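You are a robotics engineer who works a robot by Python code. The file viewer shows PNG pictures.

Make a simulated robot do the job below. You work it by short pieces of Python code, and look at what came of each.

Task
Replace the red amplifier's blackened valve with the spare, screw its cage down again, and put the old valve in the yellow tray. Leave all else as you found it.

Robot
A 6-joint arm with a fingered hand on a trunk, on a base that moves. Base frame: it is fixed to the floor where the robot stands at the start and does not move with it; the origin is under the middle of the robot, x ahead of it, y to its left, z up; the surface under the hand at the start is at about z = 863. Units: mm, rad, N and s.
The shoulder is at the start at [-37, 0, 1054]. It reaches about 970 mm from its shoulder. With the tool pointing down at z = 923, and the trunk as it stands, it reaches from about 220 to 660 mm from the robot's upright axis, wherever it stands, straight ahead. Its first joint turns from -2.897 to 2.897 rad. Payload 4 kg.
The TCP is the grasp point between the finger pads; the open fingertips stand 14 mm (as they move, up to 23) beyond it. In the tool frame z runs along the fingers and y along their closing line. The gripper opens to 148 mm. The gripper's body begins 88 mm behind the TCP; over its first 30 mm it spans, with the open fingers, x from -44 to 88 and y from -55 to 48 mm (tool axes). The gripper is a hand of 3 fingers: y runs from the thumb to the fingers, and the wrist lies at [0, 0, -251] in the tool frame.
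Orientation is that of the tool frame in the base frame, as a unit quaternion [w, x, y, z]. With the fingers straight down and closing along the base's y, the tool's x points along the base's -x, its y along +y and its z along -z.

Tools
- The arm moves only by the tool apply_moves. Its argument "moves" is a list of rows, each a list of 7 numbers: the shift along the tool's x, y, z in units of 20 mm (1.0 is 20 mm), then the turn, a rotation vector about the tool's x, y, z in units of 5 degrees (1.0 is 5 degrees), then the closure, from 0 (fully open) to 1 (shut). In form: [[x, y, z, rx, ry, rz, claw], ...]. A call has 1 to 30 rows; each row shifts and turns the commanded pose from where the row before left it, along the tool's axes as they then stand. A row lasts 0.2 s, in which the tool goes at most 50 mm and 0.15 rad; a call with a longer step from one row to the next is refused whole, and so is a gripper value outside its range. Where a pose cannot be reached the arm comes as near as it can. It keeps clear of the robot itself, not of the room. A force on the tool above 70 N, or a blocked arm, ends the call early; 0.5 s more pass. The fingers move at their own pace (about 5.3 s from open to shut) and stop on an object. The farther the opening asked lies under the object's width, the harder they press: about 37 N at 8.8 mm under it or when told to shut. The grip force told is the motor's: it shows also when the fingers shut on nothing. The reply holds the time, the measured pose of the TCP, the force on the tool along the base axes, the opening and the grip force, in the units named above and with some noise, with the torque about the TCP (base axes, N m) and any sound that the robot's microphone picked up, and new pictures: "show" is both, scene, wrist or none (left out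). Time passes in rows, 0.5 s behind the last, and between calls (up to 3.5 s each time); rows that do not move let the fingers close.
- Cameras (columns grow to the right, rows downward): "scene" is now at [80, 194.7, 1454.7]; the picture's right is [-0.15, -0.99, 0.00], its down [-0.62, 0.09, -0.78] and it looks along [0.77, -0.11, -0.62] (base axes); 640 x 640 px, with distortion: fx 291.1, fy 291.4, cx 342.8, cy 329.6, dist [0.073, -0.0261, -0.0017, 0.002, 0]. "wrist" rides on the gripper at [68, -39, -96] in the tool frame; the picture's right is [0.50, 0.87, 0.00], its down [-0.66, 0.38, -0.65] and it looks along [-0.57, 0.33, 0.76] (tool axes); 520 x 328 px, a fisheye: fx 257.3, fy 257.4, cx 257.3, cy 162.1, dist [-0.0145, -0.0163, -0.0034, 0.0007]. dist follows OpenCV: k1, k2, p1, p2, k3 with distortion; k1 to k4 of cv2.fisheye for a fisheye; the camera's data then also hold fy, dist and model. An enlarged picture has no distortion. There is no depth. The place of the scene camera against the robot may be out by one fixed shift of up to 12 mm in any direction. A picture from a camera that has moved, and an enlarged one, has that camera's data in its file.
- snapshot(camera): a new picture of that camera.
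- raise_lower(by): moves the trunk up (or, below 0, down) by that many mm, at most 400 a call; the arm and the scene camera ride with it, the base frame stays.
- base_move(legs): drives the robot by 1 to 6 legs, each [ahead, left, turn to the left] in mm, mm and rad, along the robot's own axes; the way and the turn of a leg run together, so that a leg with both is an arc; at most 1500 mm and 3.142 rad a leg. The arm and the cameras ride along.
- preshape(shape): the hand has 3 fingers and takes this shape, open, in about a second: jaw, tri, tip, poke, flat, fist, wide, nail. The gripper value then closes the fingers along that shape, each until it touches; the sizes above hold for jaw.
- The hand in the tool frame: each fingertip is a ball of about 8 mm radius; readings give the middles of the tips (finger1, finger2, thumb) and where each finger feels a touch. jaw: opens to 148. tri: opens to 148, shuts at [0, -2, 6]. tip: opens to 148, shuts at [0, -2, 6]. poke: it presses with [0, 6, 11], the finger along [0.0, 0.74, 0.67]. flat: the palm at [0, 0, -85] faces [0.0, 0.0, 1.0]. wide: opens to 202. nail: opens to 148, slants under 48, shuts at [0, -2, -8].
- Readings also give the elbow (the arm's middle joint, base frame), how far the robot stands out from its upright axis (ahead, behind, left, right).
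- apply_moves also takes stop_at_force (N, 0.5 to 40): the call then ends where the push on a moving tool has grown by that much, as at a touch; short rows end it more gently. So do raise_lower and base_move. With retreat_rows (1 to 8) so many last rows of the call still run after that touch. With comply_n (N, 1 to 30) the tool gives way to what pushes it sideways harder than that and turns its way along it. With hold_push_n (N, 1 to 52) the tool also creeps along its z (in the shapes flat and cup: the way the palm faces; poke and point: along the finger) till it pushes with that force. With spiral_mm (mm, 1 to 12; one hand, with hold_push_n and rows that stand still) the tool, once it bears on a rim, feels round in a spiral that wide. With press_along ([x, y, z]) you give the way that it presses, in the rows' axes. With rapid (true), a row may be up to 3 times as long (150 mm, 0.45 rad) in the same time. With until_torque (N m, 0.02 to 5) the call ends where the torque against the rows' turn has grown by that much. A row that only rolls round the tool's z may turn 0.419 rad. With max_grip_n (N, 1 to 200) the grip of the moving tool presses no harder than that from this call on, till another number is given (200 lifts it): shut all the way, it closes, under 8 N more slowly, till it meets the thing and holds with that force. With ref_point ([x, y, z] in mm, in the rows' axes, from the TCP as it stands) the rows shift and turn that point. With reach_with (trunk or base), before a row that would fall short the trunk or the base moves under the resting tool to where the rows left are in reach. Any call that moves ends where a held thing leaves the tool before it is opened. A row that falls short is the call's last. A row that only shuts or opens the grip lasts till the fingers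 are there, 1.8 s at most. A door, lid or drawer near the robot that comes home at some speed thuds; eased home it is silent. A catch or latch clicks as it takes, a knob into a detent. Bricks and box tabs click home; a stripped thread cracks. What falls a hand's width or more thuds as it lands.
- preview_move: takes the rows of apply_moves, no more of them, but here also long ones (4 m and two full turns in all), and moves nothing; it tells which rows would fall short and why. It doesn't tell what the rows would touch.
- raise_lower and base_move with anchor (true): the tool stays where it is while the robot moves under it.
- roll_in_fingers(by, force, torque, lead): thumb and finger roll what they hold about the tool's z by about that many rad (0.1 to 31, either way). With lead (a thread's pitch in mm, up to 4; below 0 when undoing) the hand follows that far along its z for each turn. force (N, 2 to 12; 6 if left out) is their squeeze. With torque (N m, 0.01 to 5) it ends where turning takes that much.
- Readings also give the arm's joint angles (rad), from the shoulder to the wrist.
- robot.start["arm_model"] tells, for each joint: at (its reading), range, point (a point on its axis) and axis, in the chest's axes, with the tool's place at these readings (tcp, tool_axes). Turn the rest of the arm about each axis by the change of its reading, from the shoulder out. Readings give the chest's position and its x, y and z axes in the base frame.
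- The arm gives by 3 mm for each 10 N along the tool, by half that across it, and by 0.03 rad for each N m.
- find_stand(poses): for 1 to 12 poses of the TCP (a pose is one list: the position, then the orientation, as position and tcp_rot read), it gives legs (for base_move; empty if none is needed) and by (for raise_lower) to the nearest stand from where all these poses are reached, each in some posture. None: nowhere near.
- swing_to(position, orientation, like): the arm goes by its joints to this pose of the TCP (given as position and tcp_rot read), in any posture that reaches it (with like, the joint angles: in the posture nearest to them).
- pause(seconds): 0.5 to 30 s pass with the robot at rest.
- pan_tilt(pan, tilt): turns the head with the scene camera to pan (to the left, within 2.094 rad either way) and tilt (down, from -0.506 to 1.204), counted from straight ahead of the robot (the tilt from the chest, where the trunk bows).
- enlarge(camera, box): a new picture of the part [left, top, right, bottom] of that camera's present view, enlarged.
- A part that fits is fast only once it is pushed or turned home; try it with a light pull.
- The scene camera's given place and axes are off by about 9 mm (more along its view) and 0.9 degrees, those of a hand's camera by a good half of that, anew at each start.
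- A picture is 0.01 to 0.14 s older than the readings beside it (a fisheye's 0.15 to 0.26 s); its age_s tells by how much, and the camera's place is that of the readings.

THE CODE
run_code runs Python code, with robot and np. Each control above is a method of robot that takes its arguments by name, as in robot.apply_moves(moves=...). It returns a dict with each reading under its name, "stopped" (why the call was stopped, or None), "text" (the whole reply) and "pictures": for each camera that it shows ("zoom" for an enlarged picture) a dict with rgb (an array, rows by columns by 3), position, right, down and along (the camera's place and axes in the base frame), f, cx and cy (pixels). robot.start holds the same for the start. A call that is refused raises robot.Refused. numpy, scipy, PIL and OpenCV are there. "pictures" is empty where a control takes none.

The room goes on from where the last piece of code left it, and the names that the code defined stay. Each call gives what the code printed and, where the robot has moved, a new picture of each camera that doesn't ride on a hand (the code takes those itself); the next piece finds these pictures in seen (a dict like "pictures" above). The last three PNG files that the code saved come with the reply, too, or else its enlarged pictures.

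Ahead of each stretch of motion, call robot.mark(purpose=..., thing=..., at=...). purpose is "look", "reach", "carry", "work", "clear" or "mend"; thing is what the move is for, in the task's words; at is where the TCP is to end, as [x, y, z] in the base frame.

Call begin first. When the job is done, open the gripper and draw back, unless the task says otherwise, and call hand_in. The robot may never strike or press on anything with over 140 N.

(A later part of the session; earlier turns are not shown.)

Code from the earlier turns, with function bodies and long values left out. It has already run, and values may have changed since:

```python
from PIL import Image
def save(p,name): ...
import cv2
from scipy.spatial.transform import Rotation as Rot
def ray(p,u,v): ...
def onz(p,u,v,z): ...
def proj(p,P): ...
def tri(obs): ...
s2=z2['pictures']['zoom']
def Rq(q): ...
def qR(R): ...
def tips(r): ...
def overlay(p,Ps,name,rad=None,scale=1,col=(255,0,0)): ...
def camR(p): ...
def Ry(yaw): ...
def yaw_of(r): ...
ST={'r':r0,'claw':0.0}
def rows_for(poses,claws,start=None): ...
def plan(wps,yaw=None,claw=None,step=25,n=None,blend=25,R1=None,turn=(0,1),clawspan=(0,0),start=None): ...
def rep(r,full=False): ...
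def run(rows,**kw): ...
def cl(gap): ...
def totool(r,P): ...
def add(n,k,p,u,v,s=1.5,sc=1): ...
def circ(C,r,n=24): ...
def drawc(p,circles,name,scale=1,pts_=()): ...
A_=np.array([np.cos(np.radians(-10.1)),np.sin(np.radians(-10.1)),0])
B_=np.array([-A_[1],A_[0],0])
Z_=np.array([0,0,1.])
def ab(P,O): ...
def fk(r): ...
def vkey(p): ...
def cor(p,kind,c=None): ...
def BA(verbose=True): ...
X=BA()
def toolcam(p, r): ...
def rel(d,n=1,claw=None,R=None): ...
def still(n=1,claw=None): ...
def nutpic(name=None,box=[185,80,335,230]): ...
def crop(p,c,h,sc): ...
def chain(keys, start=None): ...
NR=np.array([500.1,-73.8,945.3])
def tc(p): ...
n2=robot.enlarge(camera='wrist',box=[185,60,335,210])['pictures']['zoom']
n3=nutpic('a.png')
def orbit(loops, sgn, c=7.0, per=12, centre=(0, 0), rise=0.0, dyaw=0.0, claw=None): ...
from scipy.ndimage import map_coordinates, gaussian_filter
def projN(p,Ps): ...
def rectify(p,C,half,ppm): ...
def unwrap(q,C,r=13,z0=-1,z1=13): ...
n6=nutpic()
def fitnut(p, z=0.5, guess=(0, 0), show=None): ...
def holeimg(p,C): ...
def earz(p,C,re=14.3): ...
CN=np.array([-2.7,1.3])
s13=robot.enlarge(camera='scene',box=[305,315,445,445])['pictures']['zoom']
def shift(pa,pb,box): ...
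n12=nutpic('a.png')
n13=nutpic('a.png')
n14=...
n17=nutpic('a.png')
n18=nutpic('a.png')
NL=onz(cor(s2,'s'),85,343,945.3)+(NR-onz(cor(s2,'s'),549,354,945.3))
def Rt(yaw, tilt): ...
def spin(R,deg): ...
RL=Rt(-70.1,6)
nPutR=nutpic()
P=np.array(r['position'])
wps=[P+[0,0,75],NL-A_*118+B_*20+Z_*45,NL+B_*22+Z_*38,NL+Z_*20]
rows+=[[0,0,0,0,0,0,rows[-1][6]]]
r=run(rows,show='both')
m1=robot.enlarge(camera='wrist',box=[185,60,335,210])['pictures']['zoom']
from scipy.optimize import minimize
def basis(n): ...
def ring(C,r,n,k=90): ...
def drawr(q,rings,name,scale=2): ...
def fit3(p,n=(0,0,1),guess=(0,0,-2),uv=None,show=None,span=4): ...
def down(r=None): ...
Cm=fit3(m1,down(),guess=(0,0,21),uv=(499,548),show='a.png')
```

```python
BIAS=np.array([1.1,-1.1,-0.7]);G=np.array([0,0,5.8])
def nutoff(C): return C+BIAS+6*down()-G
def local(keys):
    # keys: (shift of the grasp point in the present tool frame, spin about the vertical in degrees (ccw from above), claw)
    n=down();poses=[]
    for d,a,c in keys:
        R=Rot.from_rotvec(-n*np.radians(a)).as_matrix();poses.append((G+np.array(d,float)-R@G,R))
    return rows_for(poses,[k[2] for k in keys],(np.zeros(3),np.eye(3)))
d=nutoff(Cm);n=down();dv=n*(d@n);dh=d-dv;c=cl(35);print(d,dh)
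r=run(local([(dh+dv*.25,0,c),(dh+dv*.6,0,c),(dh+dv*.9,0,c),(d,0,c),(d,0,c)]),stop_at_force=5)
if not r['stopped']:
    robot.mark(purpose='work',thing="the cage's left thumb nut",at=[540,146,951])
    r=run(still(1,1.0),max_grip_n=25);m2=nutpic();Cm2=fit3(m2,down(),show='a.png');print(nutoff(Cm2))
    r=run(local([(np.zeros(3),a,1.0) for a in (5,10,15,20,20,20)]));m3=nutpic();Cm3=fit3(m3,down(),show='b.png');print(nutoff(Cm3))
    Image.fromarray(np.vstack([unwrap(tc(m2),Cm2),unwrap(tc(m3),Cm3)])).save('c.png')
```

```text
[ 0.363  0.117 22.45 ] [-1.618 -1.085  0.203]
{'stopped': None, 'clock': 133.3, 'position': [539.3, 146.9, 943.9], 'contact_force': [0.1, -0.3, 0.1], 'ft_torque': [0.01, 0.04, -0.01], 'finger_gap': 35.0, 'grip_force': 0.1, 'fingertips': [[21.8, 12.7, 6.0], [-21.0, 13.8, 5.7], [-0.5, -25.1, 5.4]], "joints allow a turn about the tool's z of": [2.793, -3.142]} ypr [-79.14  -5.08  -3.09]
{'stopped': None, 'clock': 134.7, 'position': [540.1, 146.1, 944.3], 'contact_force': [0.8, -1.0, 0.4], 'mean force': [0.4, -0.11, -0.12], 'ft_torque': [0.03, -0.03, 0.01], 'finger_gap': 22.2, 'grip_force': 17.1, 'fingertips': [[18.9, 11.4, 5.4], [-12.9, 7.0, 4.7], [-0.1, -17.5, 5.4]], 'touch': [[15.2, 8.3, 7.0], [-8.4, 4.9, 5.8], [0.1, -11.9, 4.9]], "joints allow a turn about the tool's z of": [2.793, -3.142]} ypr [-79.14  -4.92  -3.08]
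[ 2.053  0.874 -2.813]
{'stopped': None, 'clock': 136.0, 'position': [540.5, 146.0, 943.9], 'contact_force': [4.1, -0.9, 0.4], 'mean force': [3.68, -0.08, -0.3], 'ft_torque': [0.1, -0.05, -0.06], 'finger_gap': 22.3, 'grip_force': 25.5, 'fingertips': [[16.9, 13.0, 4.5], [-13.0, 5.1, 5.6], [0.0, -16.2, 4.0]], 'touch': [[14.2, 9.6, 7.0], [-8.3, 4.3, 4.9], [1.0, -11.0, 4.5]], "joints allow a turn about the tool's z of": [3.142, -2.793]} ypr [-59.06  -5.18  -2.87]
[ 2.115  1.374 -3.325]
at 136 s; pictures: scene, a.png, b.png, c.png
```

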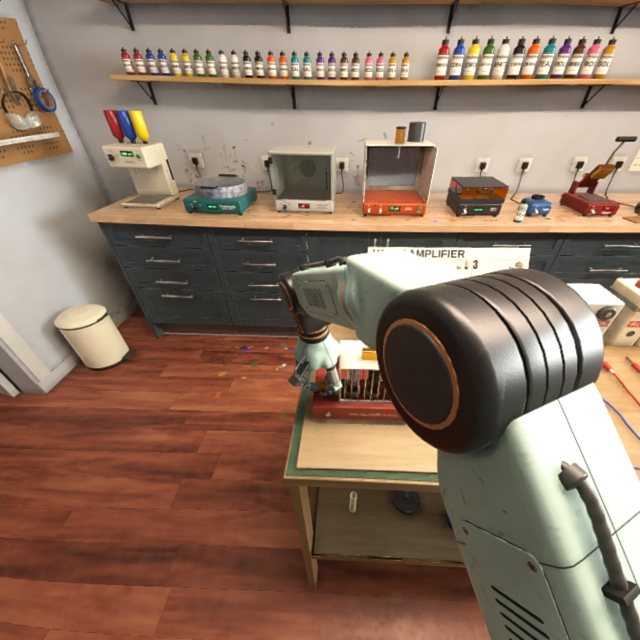

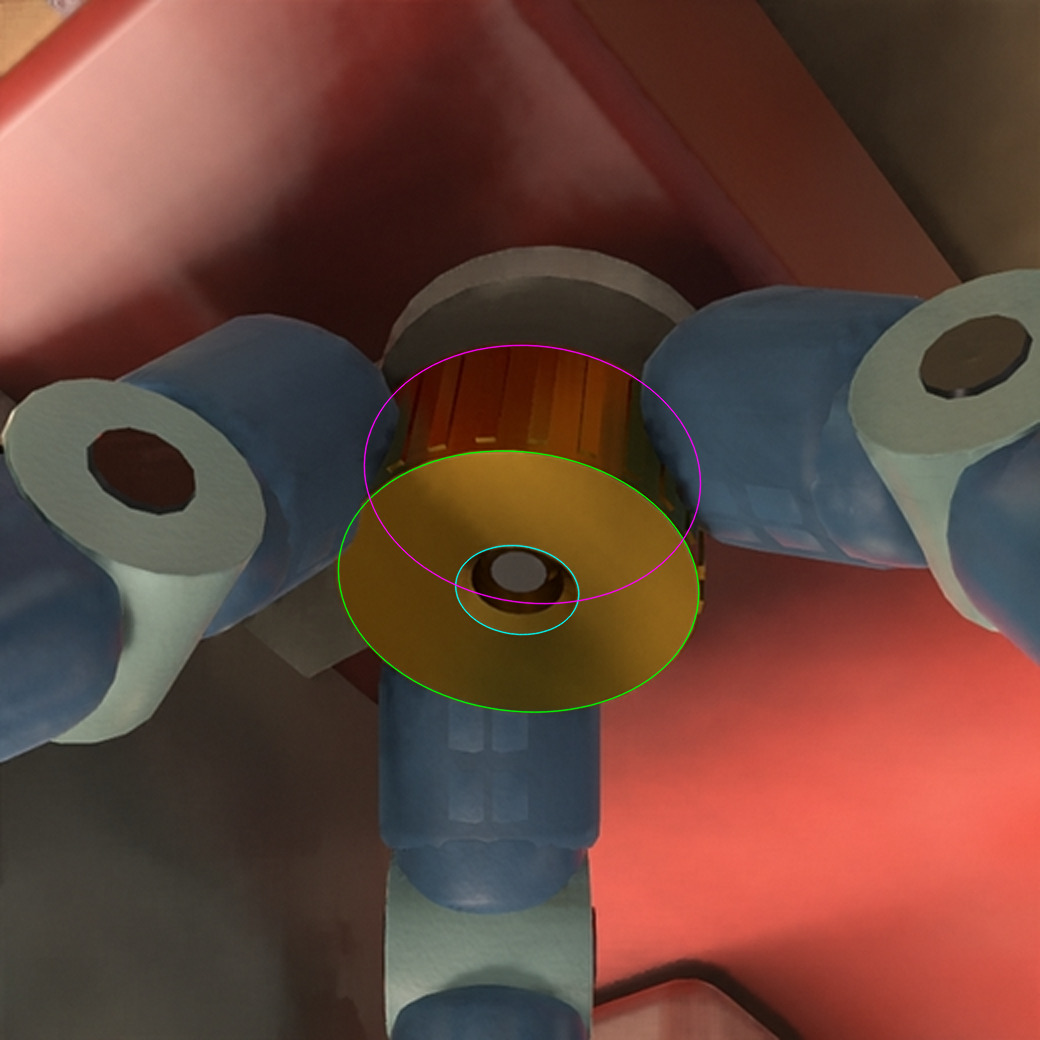

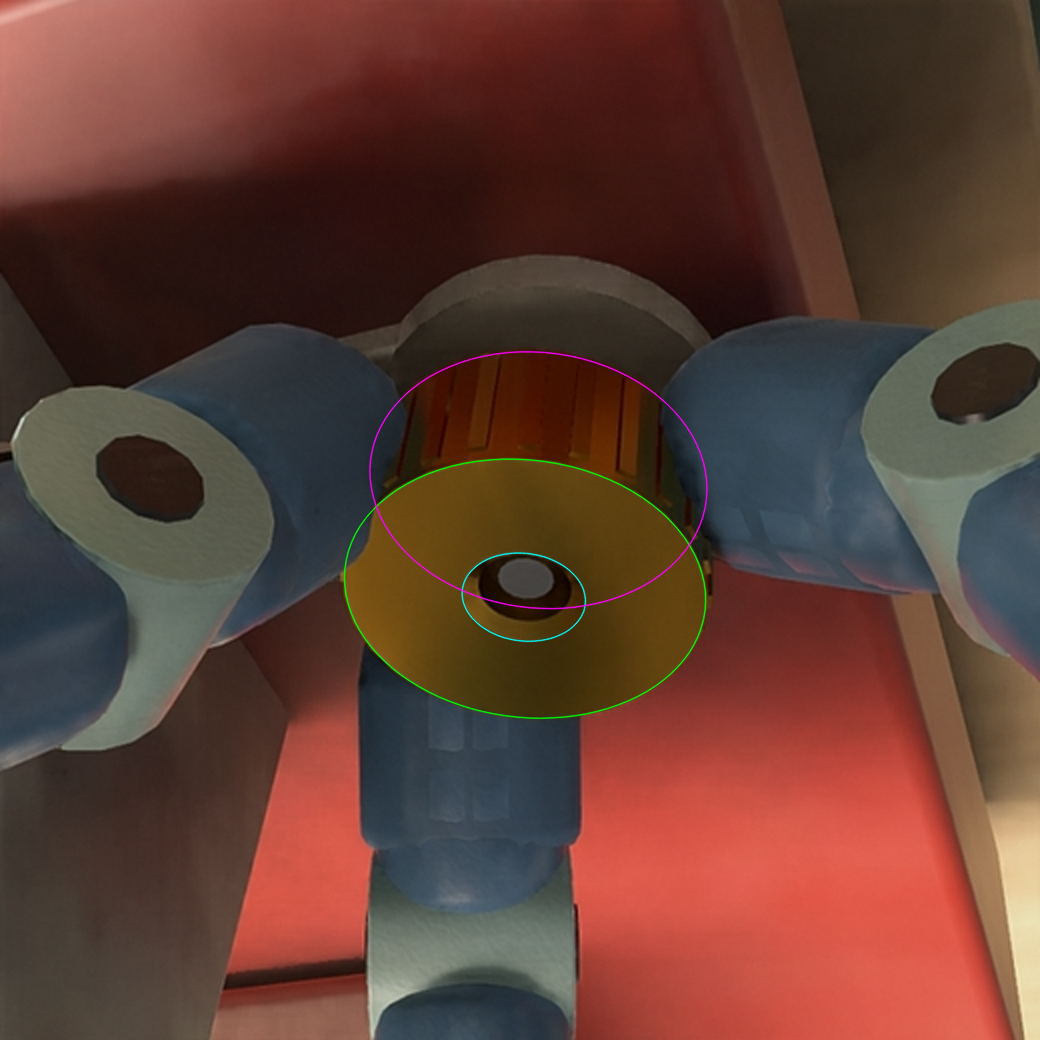

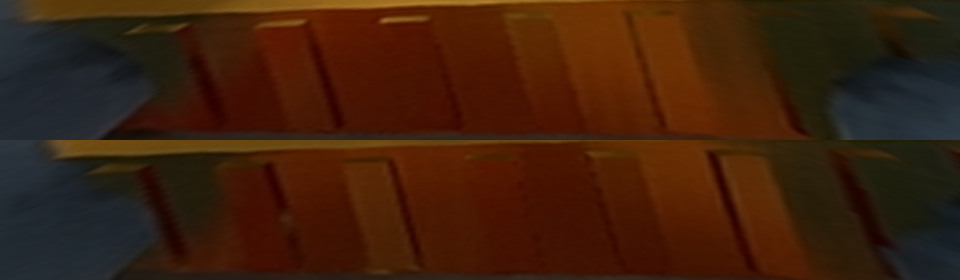

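```python
d=np.array([2.1,1.2,-2.4]);c=cl(31)
r=run(local([(0*d,0,c),(d/3,-7,c),(d*2/3,-15,c),(d,-22,c),(d,-22,1.0)]));m4=nutpic();Cm4=fit3(m4,down());print(nutoff(Cm4))
r=run(local([(np.zeros(3),a,1.0) for a in (7,15,22,22)]));m5=nutpic();Cm5=fit3(m5,down(),show='b.png');print(nutoff(Cm5))
Image.fromarray(np.vstack([unwrap(tc(m4),Cm4),unwrap(tc(m5),Cm5)])).save('c.png')
```

```text
{'stopped': None, 'clock': 139.6, 'position': [539.2, 149.4, 946.6], 'contact_force': [-0.4, -0.2, -1.5], 'ft_torque': [0.02, -0.01, 0.02], 'finger_gap': 22.3, 'grip_force': 24.8, 'fingertips': [[15.9, 9.5, 5.8], [-15.4, 8.8, 4.9], [0.2, -16.5, 5.3]], 'touch': [[12.2, 7.2, 5.0], [-11.4, 6.3, 5.1], [0.2, -11.5, 5.4]], "joints allow a turn about the tool's z of": [2.793, -3.142]} ypr [-80.76  -5.27  -3.19]
[-0.236  0.83  -1.058]
{'stopped': None, 'clock': 141.4, 'position': [539.0, 149.8, 946.6], 'contact_force': [1.2, -3.3, 0.5], 'ft_torque': [0.02, -0.02, -0.04], 'finger_gap': 22.5, 'grip_force': 24.6, 'fingertips': [[15.0, 10.1, 4.2], [-16.4, 7.5, 5.5], [0.2, -16.5, 5.3]], 'touch': [[10.8, 6.9, 5.0], [-11.7, 6.6, 5.1], [0.2, -12.1, 4.0]], "joints allow a turn about the tool's z of": [3.142, -2.793]} ypr [-59.    -5.13  -3.02]
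[-0.87   0.825 -0.805]
at 141 s; pictures: scene, b.png, c.png
```

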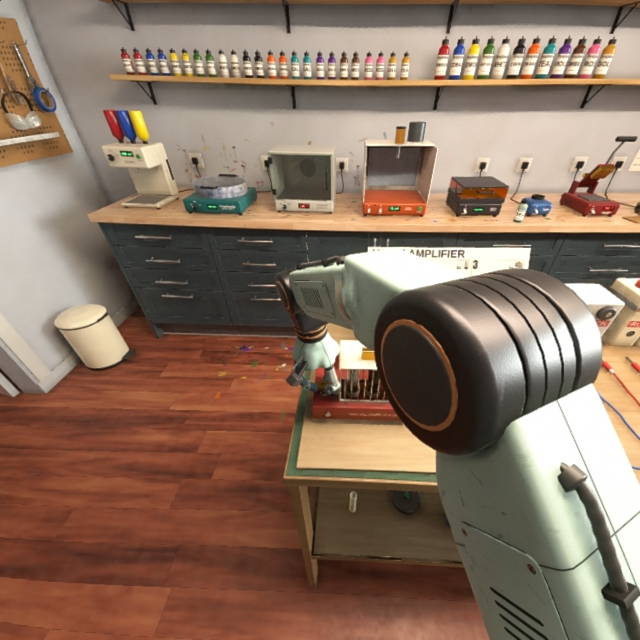

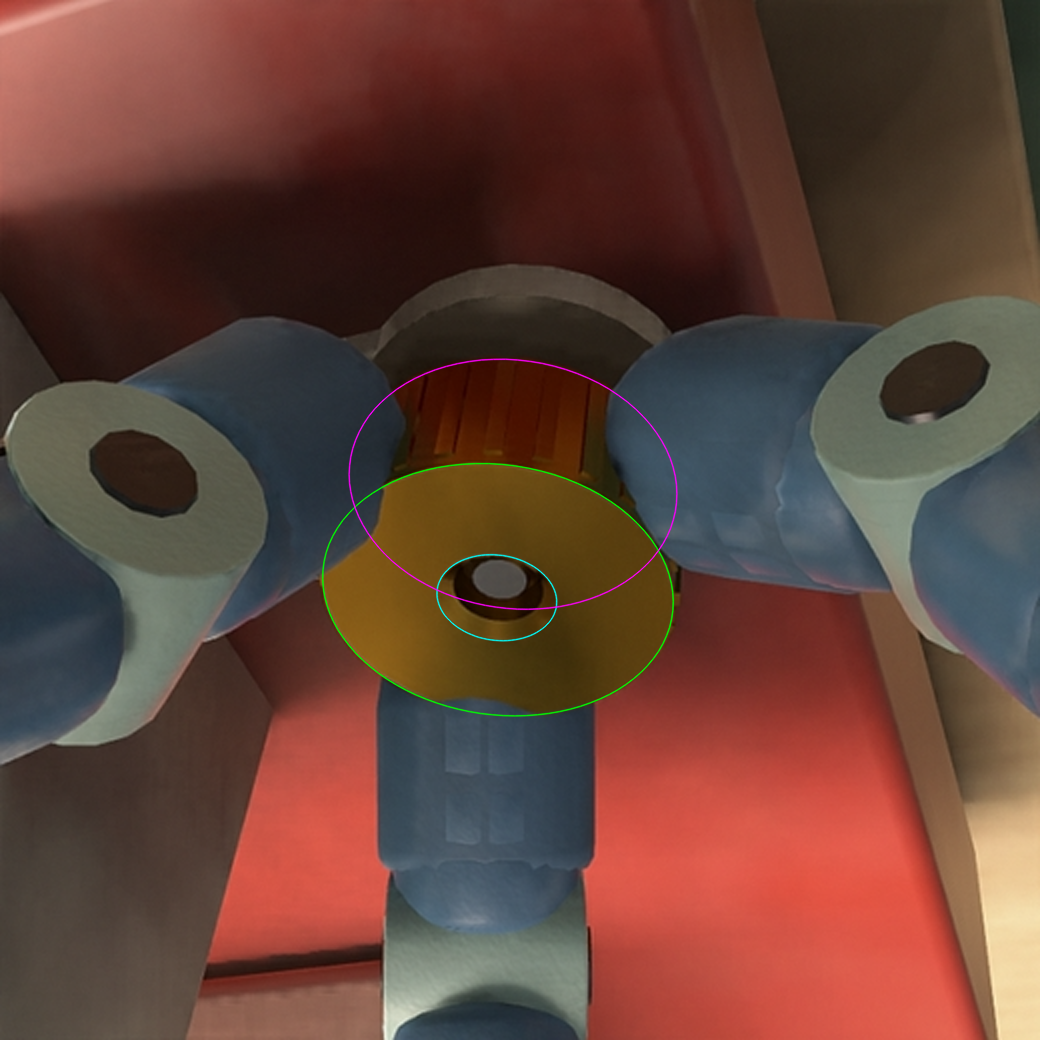

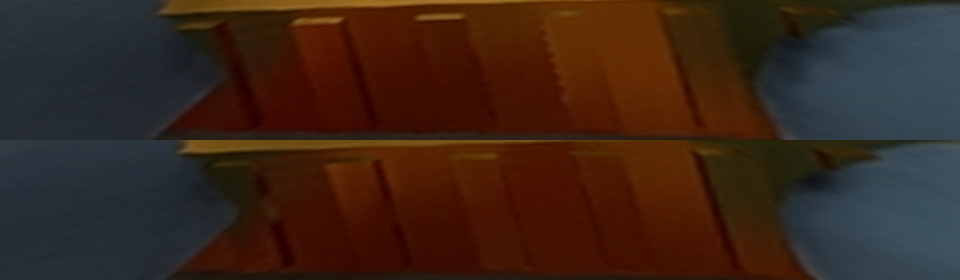

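```python
def orbit2(loops,sgn,t0,c=11.5,per=9,off=(0,0,0),rise=0.,spin_=0.,claw=None):
    claw=ST['claw'] if claw is None else claw
    a,b,n=basis(down());off=np.array(off,float);N_=int(round(loops*per));t0=np.radians(t0-spin_)
    keys=[(off+0.6*c*(np.cos(t0)*a+np.sin(t0)*b),spin_*0.6,claw)]
    for i in range(1,N_+1):
        t=t0+sgn*2*np.pi*i/per;cc=c if i<N_ else 0.5*c
        keys.append((off+cc*(np.cos(t)*a+np.sin(t)*b)-n*rise*i/N_,spin_,claw))
    keys+=[(off-n*rise,spin_,claw)]*2
    return local(keys)
def earz2(p,C,n,re=14.3):
    q=tc(p);e=q['position']-C;e-=n*(e@n);e/=np.linalg.norm(e)
    zs=np.arange(17,38,0.05);out=[]
    im=gaussian_filter(p['rgb'].astype(float),(.7,.7,0));red=im[...,0]/(im[...,1]+im[...,2]+5)
    for a in np.radians([-10,-5,0,5,10]):
        uv=projN(q,C+Rot.from_rotvec(n*a).apply(e)*re+zs[:,None]*n);v=map_coordinates(red,[uv[:,1],uv[:,0]],order=1)
        th=(v[-40:].mean()+v.min())/2;out.append(zs[np.where(v<th)[0].max()])
    return float(np.mean(out))
h0=earz2(m3,Cm3,down());print(h0,earz2(m2,Cm2,down()))
run(still(1,cl(29)))
off=np.array([-0.4,0.6,0]);sp=-11
for i in range(3):
    r=run(orbit2(3,1,30,off=off,rise=0.7,spin_=sp));m6=nutpic();sp=0
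    C=fit3(m6,down(),show='a.png');o=nutoff(C);h2=earz2(m6,C,down());print('>>',o,h2)
    off=np.clip(o*0.5,-1,1)
    if r['stopped'] or 'sound' in r['text']: break
```

```text
22.900000000000084 23.060000000000088
{'stopped': None, 'clock': 143.1, 'position': [538.4, 149.4, 945.8], 'contact_force': [0.1, 0.1, 0.5], 'mean force': [0.87, -0.99, -1.47], 'ft_torque': [0.04, -0.01, -0.01], 'finger_gap': 27.9, 'grip_force': 0.1, 'fingertips': [[17.1, 11.1, 4.8], [-17.9, 10.2, 5.1], [0.1, -19.0, 5.4]], 'touch': [[9.9, 8.4, 6.4], [-11.4, 5.5, 5.0], None], "joints allow a turn about the tool's z of": [3.142, -2.793]} ypr [-59.05  -5.24  -2.97]
{'stopped': None, 'clock': 149.6, 'position': [539.7, 148.5, 944.2], 'contact_force': [-0.4, -1.8, 0.7], 'ft_torque': [0.0, -0.01, -0.01], 'finger_gap': 27.9, 'grip_force': 0.0, 'fingertips': [[17.1, 11.1, 4.8], [-15.3, 10.9, 4.8], [0.1, -19.0, 5.4]], 'touch': [[12.0, 6.2, 5.5], [-10.4, 6.9, 4.6], [-0.9, -12.8, 5.0]], "joints allow a turn about the tool's z of": [2.967, -2.967]} ypr [-70.19  -5.36  -3.24]
>> [-0.604 -0.206 -2.138] 23.490000000000087
{'stopped': None, 'clock': 156.1, 'position': [538.3, 149.4, 947.8], 'contact_force': [1.5, -0.4, 0.6], 'ft_torque': [0.02, 0.01, -0.02], 'finger_gap': 27.4, 'grip_force': 0.1, 'fingertips': [[17.7, 11.4, 4.2], [-17.1, 11.2, 5.9], [0.1, -19.0, 5.4]], 'touch': [[11.1, 7.2, 6.5], [-11.5, 7.0, 5.7], [0.1, -11.6, 5.5]], "joints allow a turn about the tool's z of": [2.967, -2.967]} ypr [-70.19  -5.36  -3.24]
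>> [-0.432  0.176 -0.767] 24.030000000000097
{'stopped': None, 'clock': 162.6, 'position': [538.5, 149.3, 950.3], 'contact_force': [0.3, -0.1, -0.9], 'ft_torque': [0.06, 0.0, -0.01], 'finger_gap': 29.1, 'grip_force': 0.1, 'fingertips': [[17.7, 11.4, 4.2], [-16.3, 10.8, 4.9], [0.1, -19.0, 5.4]], 'touch': [[11.9, 7.2, 5.2], [-11.4, 6.3, 4.9], [0.4, -12.6, 4.0]], "joints allow a turn about the tool's z of": [2.967, -2.967]} ypr [-70.04  -5.29  -3.16]
>> [-0.07  -0.041  1.044] 24.960000000000115
at 163 s; pictures: scene, a.png
```

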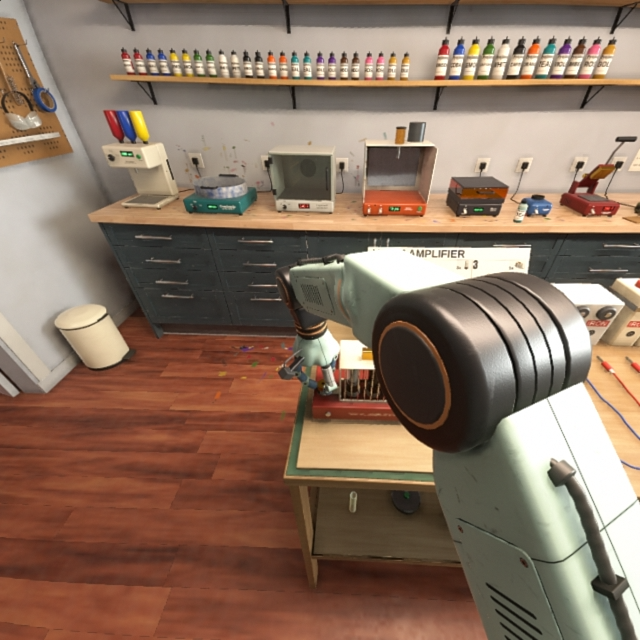

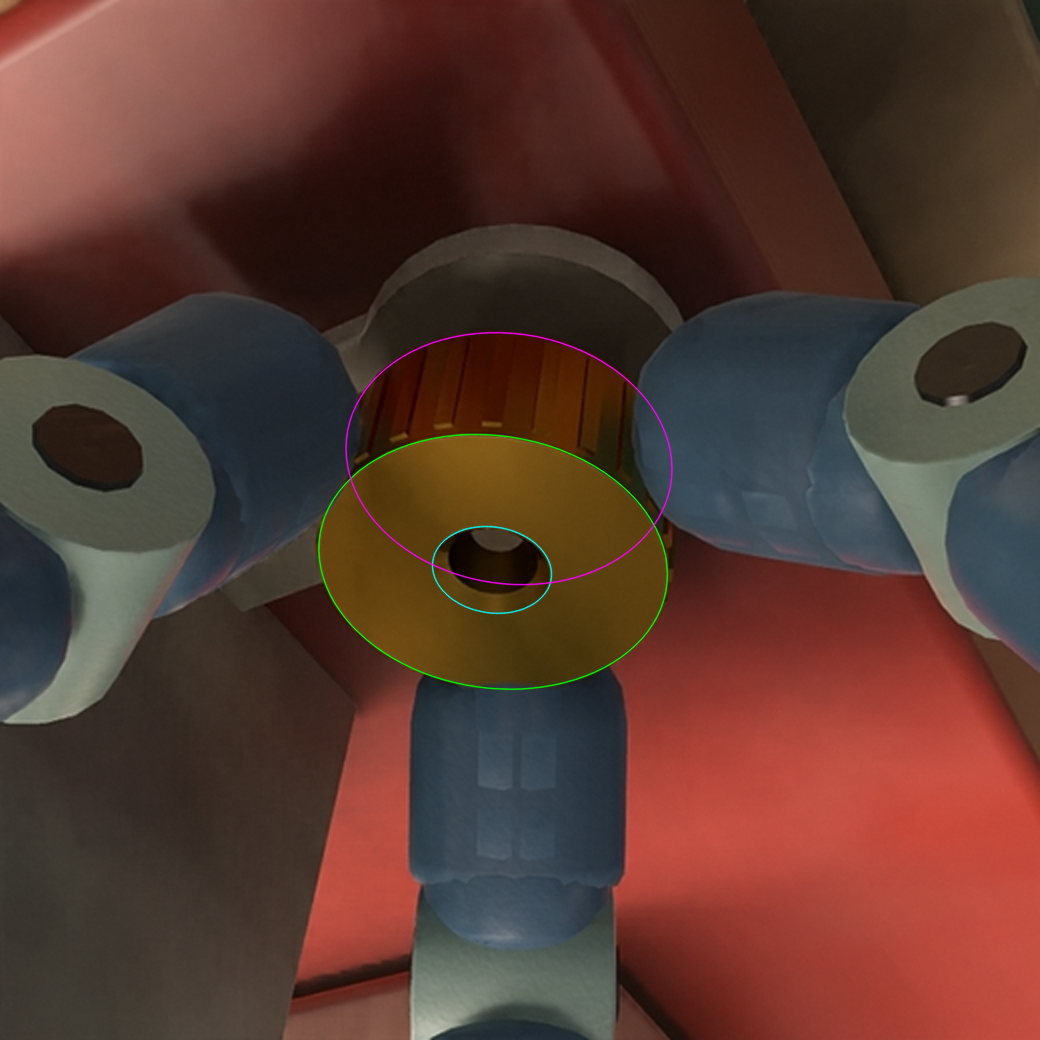

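```python
off=np.array([0,0,0.8]);h=h2
for i in range(5):
    r=run(orbit2(3,1,30,c=12,off=off,rise=0.7));m6=nutpic()
    C=fit3(m6,down(),show='a.png');o=nutoff(C);h2=earz2(m6,C,down());print('>>',o,h2-23)
    off=np.clip((o+[0,0,0.7])*0.4,-.8,.8)
    if r['stopped'] or 'sound' in r['text'] or h2-23>5.2: break
```

```text
{'stopped': None, 'clock': 169.1, 'position': [538.9, 149.1, 949.8], 'contact_force': [0.0, -0.2, 0.6], 'ft_torque': [0.03, -0.01, -0.01], 'finger_gap': 27.8, 'grip_force': 0.0, 'fingertips': [[17.5, 11.0, 4.9], [-16.3, 10.8, 4.9], [0.1, -19.0, 5.4]], 'touch': [[12.6, 5.8, 5.7], [-11.2, 6.2, 5.4], [0.9, -12.9, 5.1]], "joints allow a turn about the tool's z of": [2.967, -2.967]} ypr [-70.04  -5.29  -3.16]
>> [ 0.358 -0.654 -0.634] 2.6700000000001225
{'stopped': None, 'clock': 175.6, 'position': [539.4, 149.5, 951.1], 'contact_force': [1.3, 0.5, -1.0], 'ft_torque': [-0.05, 0.02, 0.01], 'finger_gap': 27.6, 'grip_force': 0.0, 'fingertips': [[17.5, 11.0, 4.9], [-16.9, 9.0, 5.0], [0.1, -19.0, 5.4]], 'touch': [[11.0, 7.5, 5.7], [-10.1, 6.5, 5.4], [0.2, -12.9, 3.8]], "joints allow a turn about the tool's z of": [2.967, -2.967]} ypr [-70.13  -5.38  -3.08]
>> [ 0.817 -1.105 -1.487] 2.2800000000001184
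{'stopped': None, 'clock': 182.1, 'position': [537.7, 148.3, 951.8], 'contact_force': [0.3, -1.2, -1.3], 'ft_torque': [0.01, -0.01, -0.01], 'finger_gap': 27.9, 'grip_force': 0.1, 'fingertips': [[17.8, 11.1, 5.1], [-15.4, 10.7, 4.6], [0.1, -19.0, 5.4]], 'touch': [[12.4, 7.0, 5.8], [-9.8, 8.2, 5.2], None], "joints allow a turn about the tool's z of": [2.967, -2.967]} ypr [-70.13  -5.38  -3.08]
>> [0.072 0.203 0.297] 3.480000000000132
{'stopped': None, 'clock': 188.6, 'position': [539.0, 149.6, 953.5], 'contact_force': [0.7, -0.7, 0.2], 'ft_torque': [0.0, 0.0, 0.01], 'finger_gap': 27.1, 'grip_force': 0.1, 'fingertips': [[17.8, 11.1, 5.1], [-15.4, 9.9, 5.3], [0.1, -19.0, 5.4]], 'touch': [[11.8, 7.5, 6.4], [-10.5, 7.4, 4.4], None], "joints allow a turn about the tool's z of": [2.967, -2.967]} ypr [-70.04  -5.29  -3.16]
>> [0.317 0.808 2.585] 3.700000000000138
{'stopped': None, 'clock': 195.1, 'position': [538.7, 148.5, 952.2], 'contact_force': [1.0, 0.0, 0.2], 'ft_torque': [0.01, -0.02, 0.0], 'finger_gap': 27.4, 'grip_force': 0.1, 'fingertips': [[17.8, 11.1, 5.1], [-15.5, 10.9, 4.6], [0.1, -19.0, 5.4]], 'touch': [[12.9, 6.8, 5.8], [-8.2, 7.8, 5.2], None], "joints allow a turn about the tool's z of": [2.967, -2.967]} ypr [-70.04  -5.29  -3.16]
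>> [0.806 0.506 1.243] 3.620000000000136
at 195 s; pictures: scene, a.png
```

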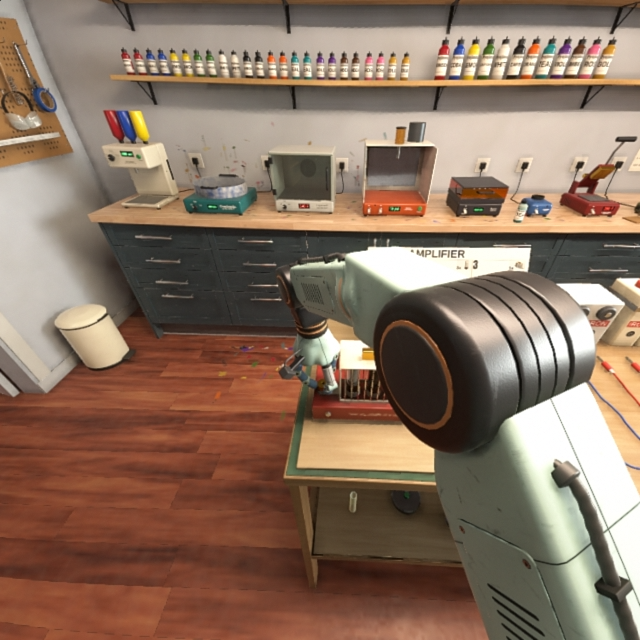

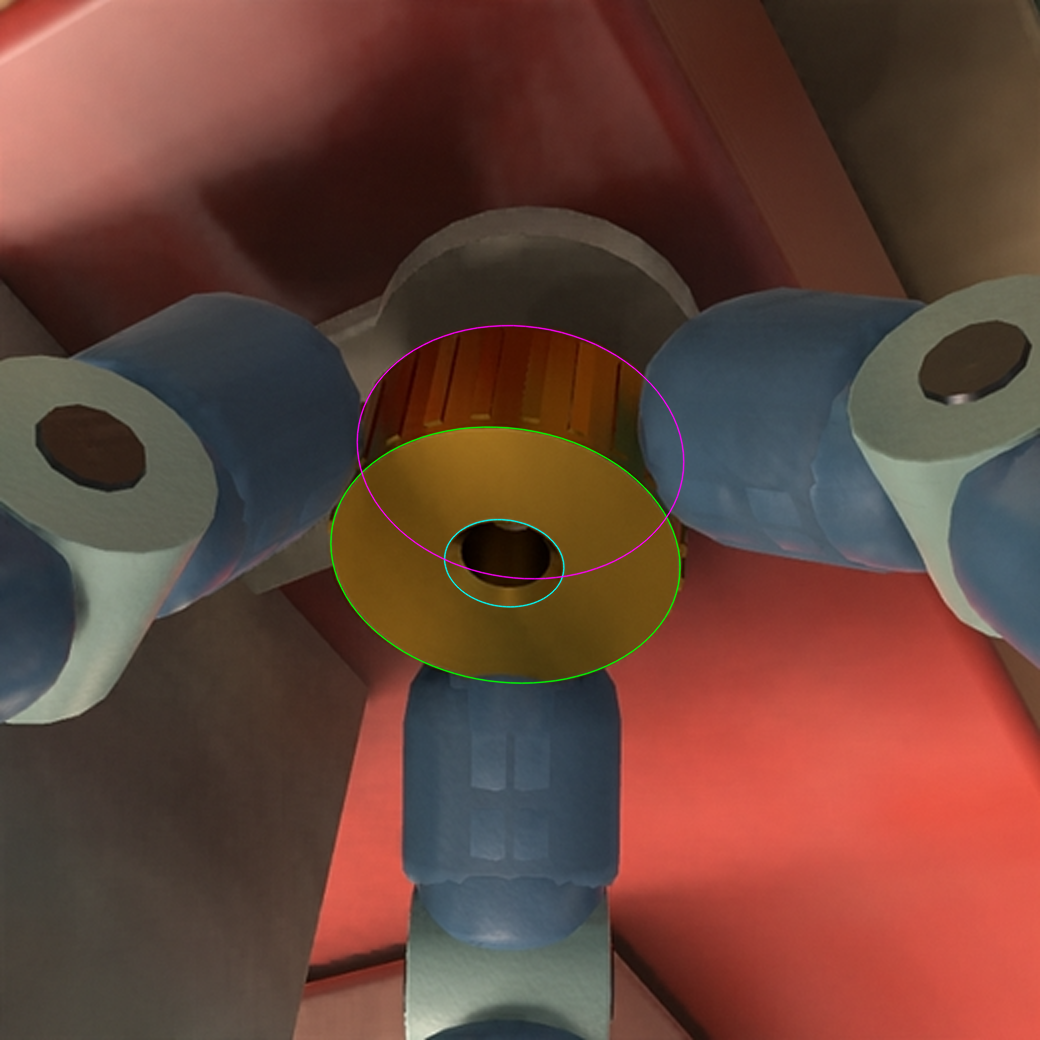

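```python
hs=[holeimg(m6,C)]
off=np.array([0.6,0.4,3.0])
for i in range(2):
    r=run(orbit2(3,1,30,c=12,off=off,rise=0.4,claw=cl(32.2)));m7=nutpic()
    C=fit3(m7,down(),show='a.png');o=nutoff(C);h2=earz2(m7,C,down());print('>>',o,h2-23);hs.append(holeimg(m7,C))
    off=np.clip((o+[0,0,1.8])*0.4,-.8,.8)
    if r['stopped'] or 'sound' in r['text'] or h2-23>5.2: break
Image.fromarray(np.hstack(hs)).save('c.png')
```

```text
{'stopped': None, 'clock': 201.6, 'position': [540.1, 147.3, 950.9], 'contact_force': [-0.1, 0.0, -0.5], 'ft_torque': [-0.02, -0.01, 0.03], 'finger_gap': 30.9, 'grip_force': 0.0, 'fingertips': [[19.3, 12.4, 4.3], [-20.7, 10.6, 6.1], [-0.5, -22.5, 6.1]], "joints allow a turn about the tool's z of": [2.967, -2.967]} ypr [-70.04  -5.29  -3.16]
>> [-0.409 -0.534 -0.492] 3.650000000000137
{'stopped': None, 'clock': 207.9, 'position': [538.1, 147.6, 948.7], 'contact_force': [-0.3, 0.3, -0.8], 'ft_torque': [-0.02, -0.06, 0.0], 'finger_gap': 33.5, 'grip_force': 0.0, 'fingertips': [[21.6, 11.8, 6.5], [-20.7, 11.3, 6.6], [0.4, -24.9, 6.7]], "joints allow a turn about the tool's z of": [2.967, -2.967]} ypr [-70.04  -5.29  -3.16]
>> [ 0.237 -0.551 -1.05 ] 3.6000000000001364
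at 208 s; pictures: scene, a.png, c.png
```

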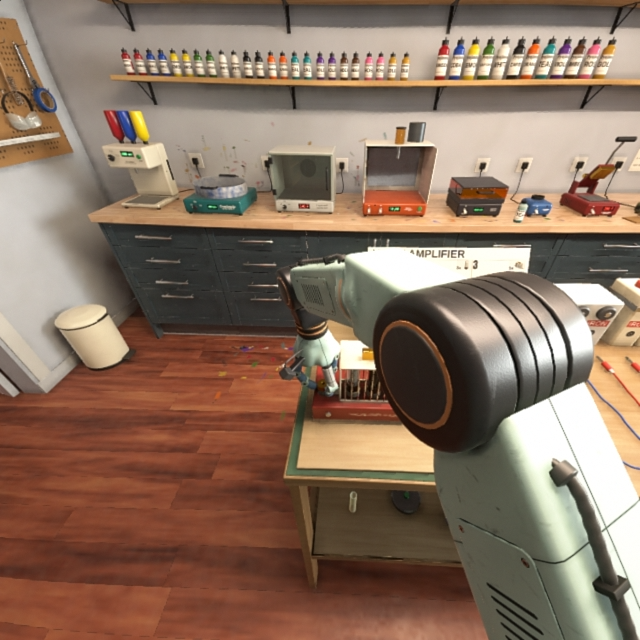

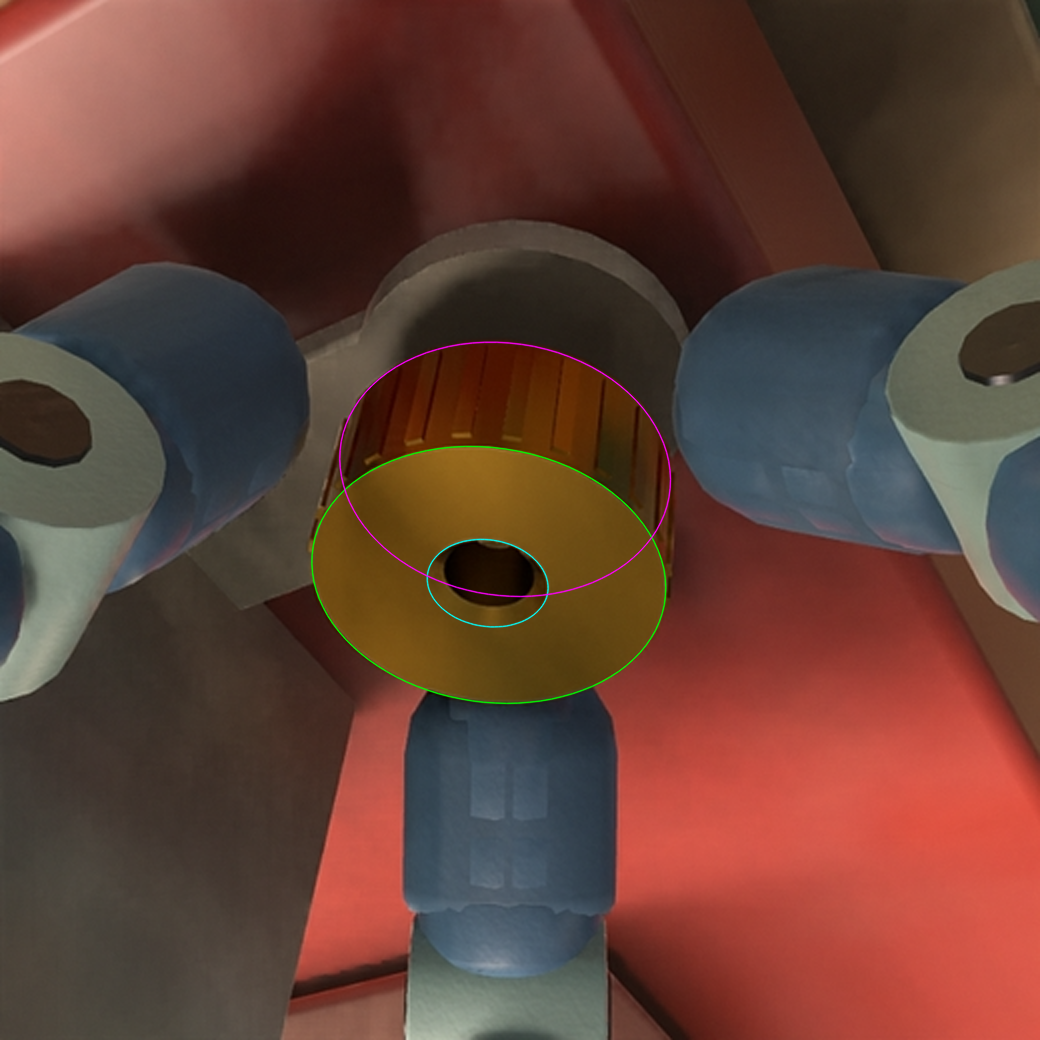

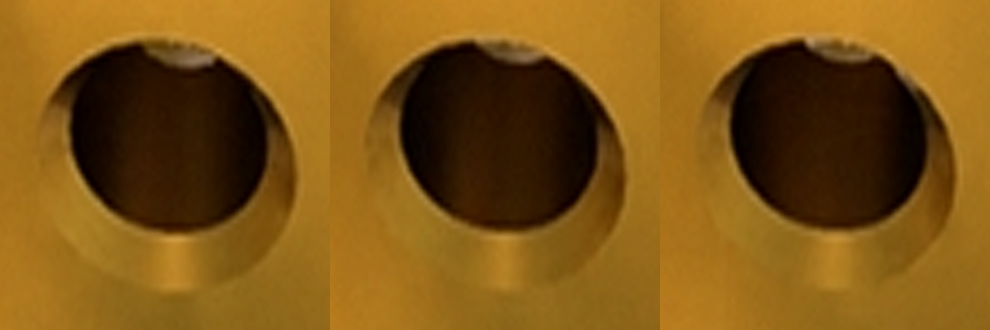

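```python
def reorient(R1,n,d=(0,0,0),claw=None):
    Ra=Rq(ST['r']['tcp_rot']);rv=Rot.from_matrix(Ra.T@R1).as_rotvec();poses=[]
    for i in range(1,n+1):
        R=Rot.from_rotvec(rv*i/n).as_matrix();poses.append((G+np.array(d)*i/n-R@G,R))
    return rows_for(poses,[ST['claw'] if claw is None else claw]*n,(np.zeros(3),np.eye(3)))
r=run(reorient(Ry(-70.1),3,(0,-.4,0))+[[0,0,0,0,0,0,1.0]],max_grip_n=10);rGripL=r;m8=nutpic();C=fit3(m8,down());print(nutoff(C),earz2(m8,C,down()))
r=run(rel([0,0,6],4)+rel([0,0,18],4)+still(1),stop_at_force=4);m9=nutpic()
C=fit3(m9,down(),show='a.png');print(nutoff(C))
```

```text
{'stopped': None, 'clock': 210.1, 'position': [538.3, 147.2, 948.2], 'contact_force': [0.3, -0.1, 0.2], 'ft_torque': [-0.04, -0.01, -0.06], 'finger_gap': 22.6, 'grip_force': 9.9, 'fingertips': [[16.0, 10.5, 5.7], [-13.9, 7.6, 4.6], [0.1, -18.4, 6.3]], 'touch': [[11.6, 6.4, 5.1], [-8.6, 5.3, 4.7], [-0.6, -12.9, 6.7]], "joints allow a turn about the tool's z of": [2.967, -2.793]} ypr [-70.3    0.1    0.35]
[ 0.988 -0.715 -1.476] 26.74000000000014
{'stopped': "stopped in row 3: the force on the tool changed by as much as was asked; the commanded pose now lies on the row's line, as far along as the tool got", 'clock': 211.2, 'position': [538.0, 147.4, 948.8], 'contact_force': [-0.6, 0.1, -0.1], 'ft_torque': [-0.01, -0.02, 0.0], 'finger_gap': 22.5, 'grip_force': 9.9, 'fingertips': [[16.7, 8.6, 5.1], [-13.9, 9.3, 5.2], [0.1, -18.4, 6.3]], 'touch': [[11.6, 6.8, 5.1], [-8.8, 5.9, 5.3], [-1.5, -13.3, 4.9]], "joints allow a turn about the tool's z of": [2.967, -2.793], 'stopped in row 3': "the force on the tool changed by as much as was asked; the commanded pose now lies on the row's line, as far along as the tool got"} ypr [-70.21   0.1    0.35]
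[ 1.251 -0.877 -2.085]
at 211 s; pictures: scene, a.png
```

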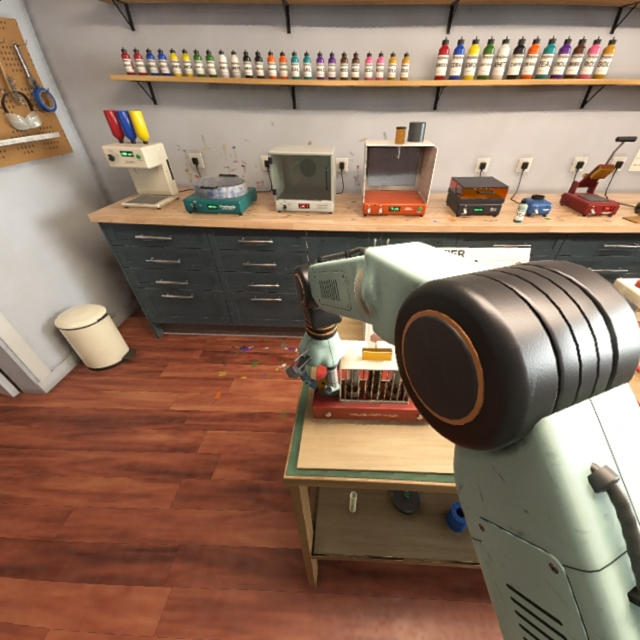

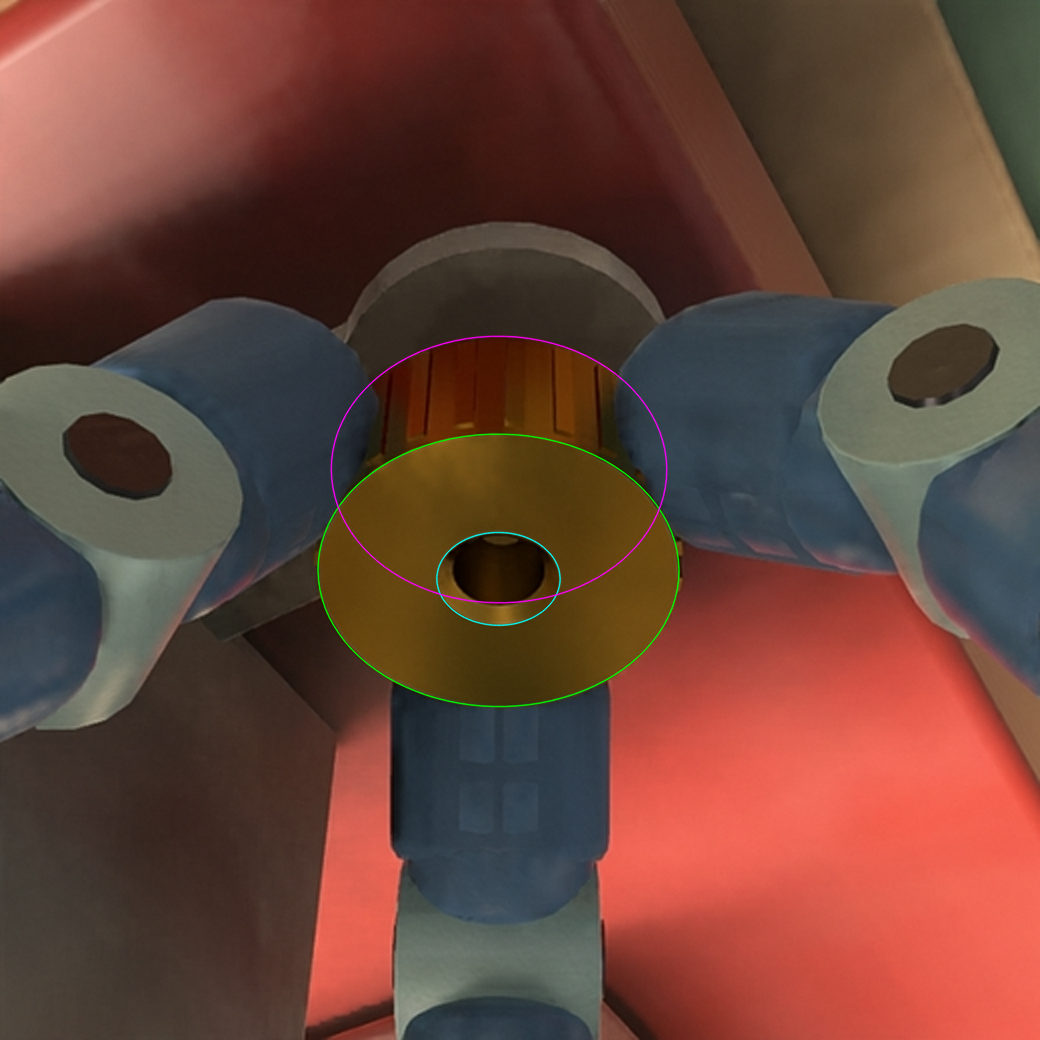

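```python
Cm9=C
r=run(local([(np.zeros(3),a,1.0) for a in (4,8,8,8)]),max_grip_n=20);m10=nutpic();Cm10=fit3(m10,down());print(nutoff(Cm10))
Image.fromarray(np.vstack([unwrap(tc(m9),Cm9),unwrap(tc(m10),Cm10)])).save('c.png')
Image.fromarray(np.hstack([holeimg(n12,fit3(n12)),holeimg(n14,fit3(n14)),holeimg(m10,Cm10)])).save('b.png')
s15=robot.enlarge(camera='scene',box=[305,315,445,445])['pictures']['zoom'];save(s15,'a.png')
for k,b in dict(text=(190,450,400,520),handle=(260,170,360,240),chassL=(20,420,130,510)).items(): print(k,shift(s2,s13,b),shift(s2,s15,b))
```

```text
{'stopped': None, 'clock': 212.1, 'position': [537.8, 147.3, 948.4], 'contact_force': [0.8, -0.1, 0.3], 'mean force': [0.51, -0.45, 0.46], 'ft_torque': [-0.04, -0.03, -0.01], 'finger_gap': 23.2, 'grip_force': 19.8, 'fingertips': [[16.5, 9.1, 4.6], [-13.6, 8.7, 4.6], [0.5, -18.2, 4.7]], 'touch': [[12.6, 5.9, 5.8], [-9.2, 5.7, 5.2], [0.3, -13.3, 4.9]], "joints allow a turn about the tool's z of": [3.142, -2.793]} ypr [-62.26   0.08   0.35]
[ 1.075 -0.469 -2.462]
text [-1.49 -0.42  0.94] [-1.22  0.06  0.99]
handle [-3.79 -0.27  0.92] [-2.4   0.21  0.98]
chassL [-1.27 -0.44  0.98] [ 173.37 -175.23    0.7 ]
at 212 s; pictures: scene, c.png, b.png, a.png
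```

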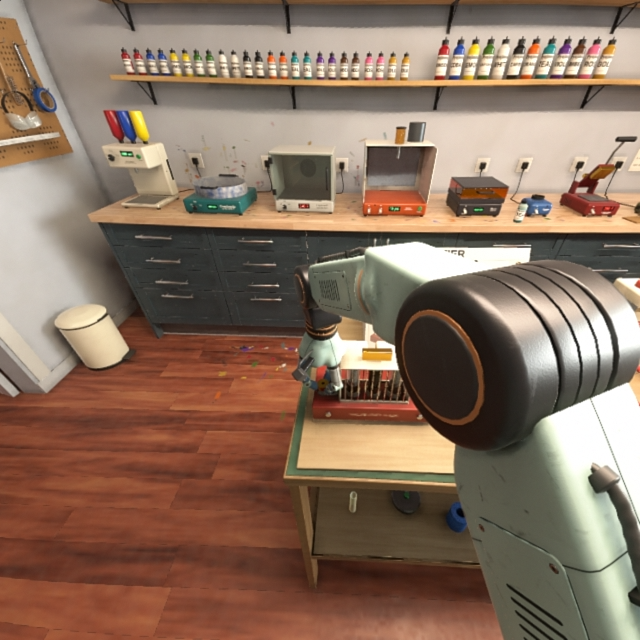

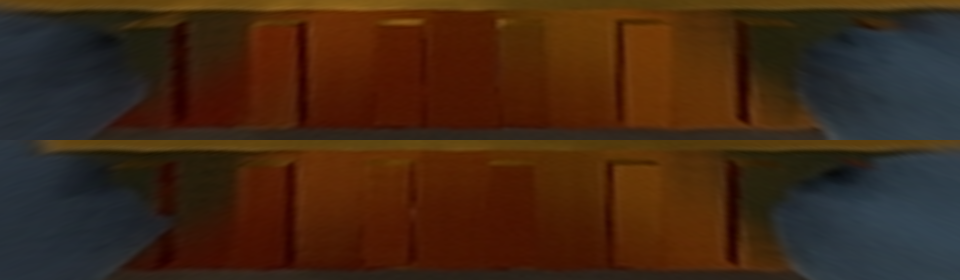

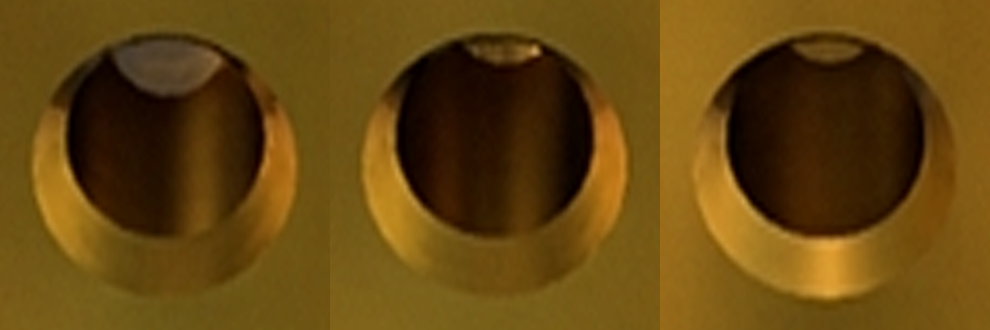

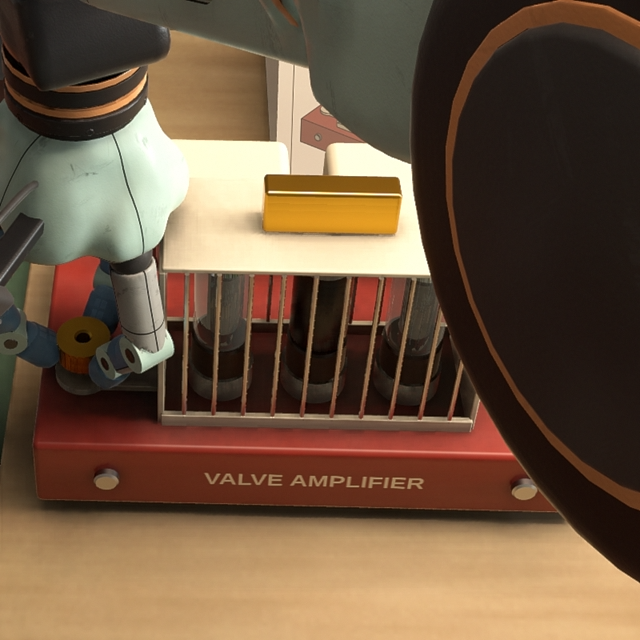

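```python
run(still(1,cl(29)))
r=run(orbit2(3,1,30,c=11,off=(1,-0.4,-0.5),rise=1.5,spin_=-8));m11=nutpic()
C=fit3(m11,down(),show='a.png');o=nutoff(C);print('>>',o,earz2(m11,C,down()))
Image.fromarray(np.hstack([holeimg(m10,Cm10),holeimg(m11,C)])).save('b.png')
```

```text
{'stopped': None, 'clock': 212.9, 'position': [537.6, 147.4, 948.4], 'contact_force': [1.1, 1.4, -0.5], 'mean force': [0.45, 0.0, -0.05], 'ft_torque': [-0.02, 0.01, 0.0], 'finger_gap': 27.9, 'grip_force': 0.1, 'fingertips': [[18.0, 11.9, 5.5], [-16.6, 10.0, 5.9], [0.7, -21.3, 4.3]], "joints allow a turn about the tool's z of": [3.142, -2.793]} ypr [-62.36   0.12   0.2 ]
{'stopped': None, 'clock': 219.4, 'position': [538.7, 147.8, 953.1], 'contact_force': [2.0, 0.1, 1.1], 'ft_torque': [0.02, 0.03, 0.01], 'finger_gap': 26.8, 'grip_force': 0.2, 'fingertips': [[16.9, 10.0, 5.5], [-14.7, 11.0, 4.6], [0.7, -21.3, 4.3]], 'touch': [None, [-8.8, 7.7, 5.1], [0.4, -13.0, 4.8]], "joints allow a turn about the tool's z of": [2.967, -2.967]} ypr [-69.8    0.07   0.09]
>> [ 1.231 -1.739 -0.061] 23.970000000000102
at 219 s; pictures: scene, a.png, b.png
```

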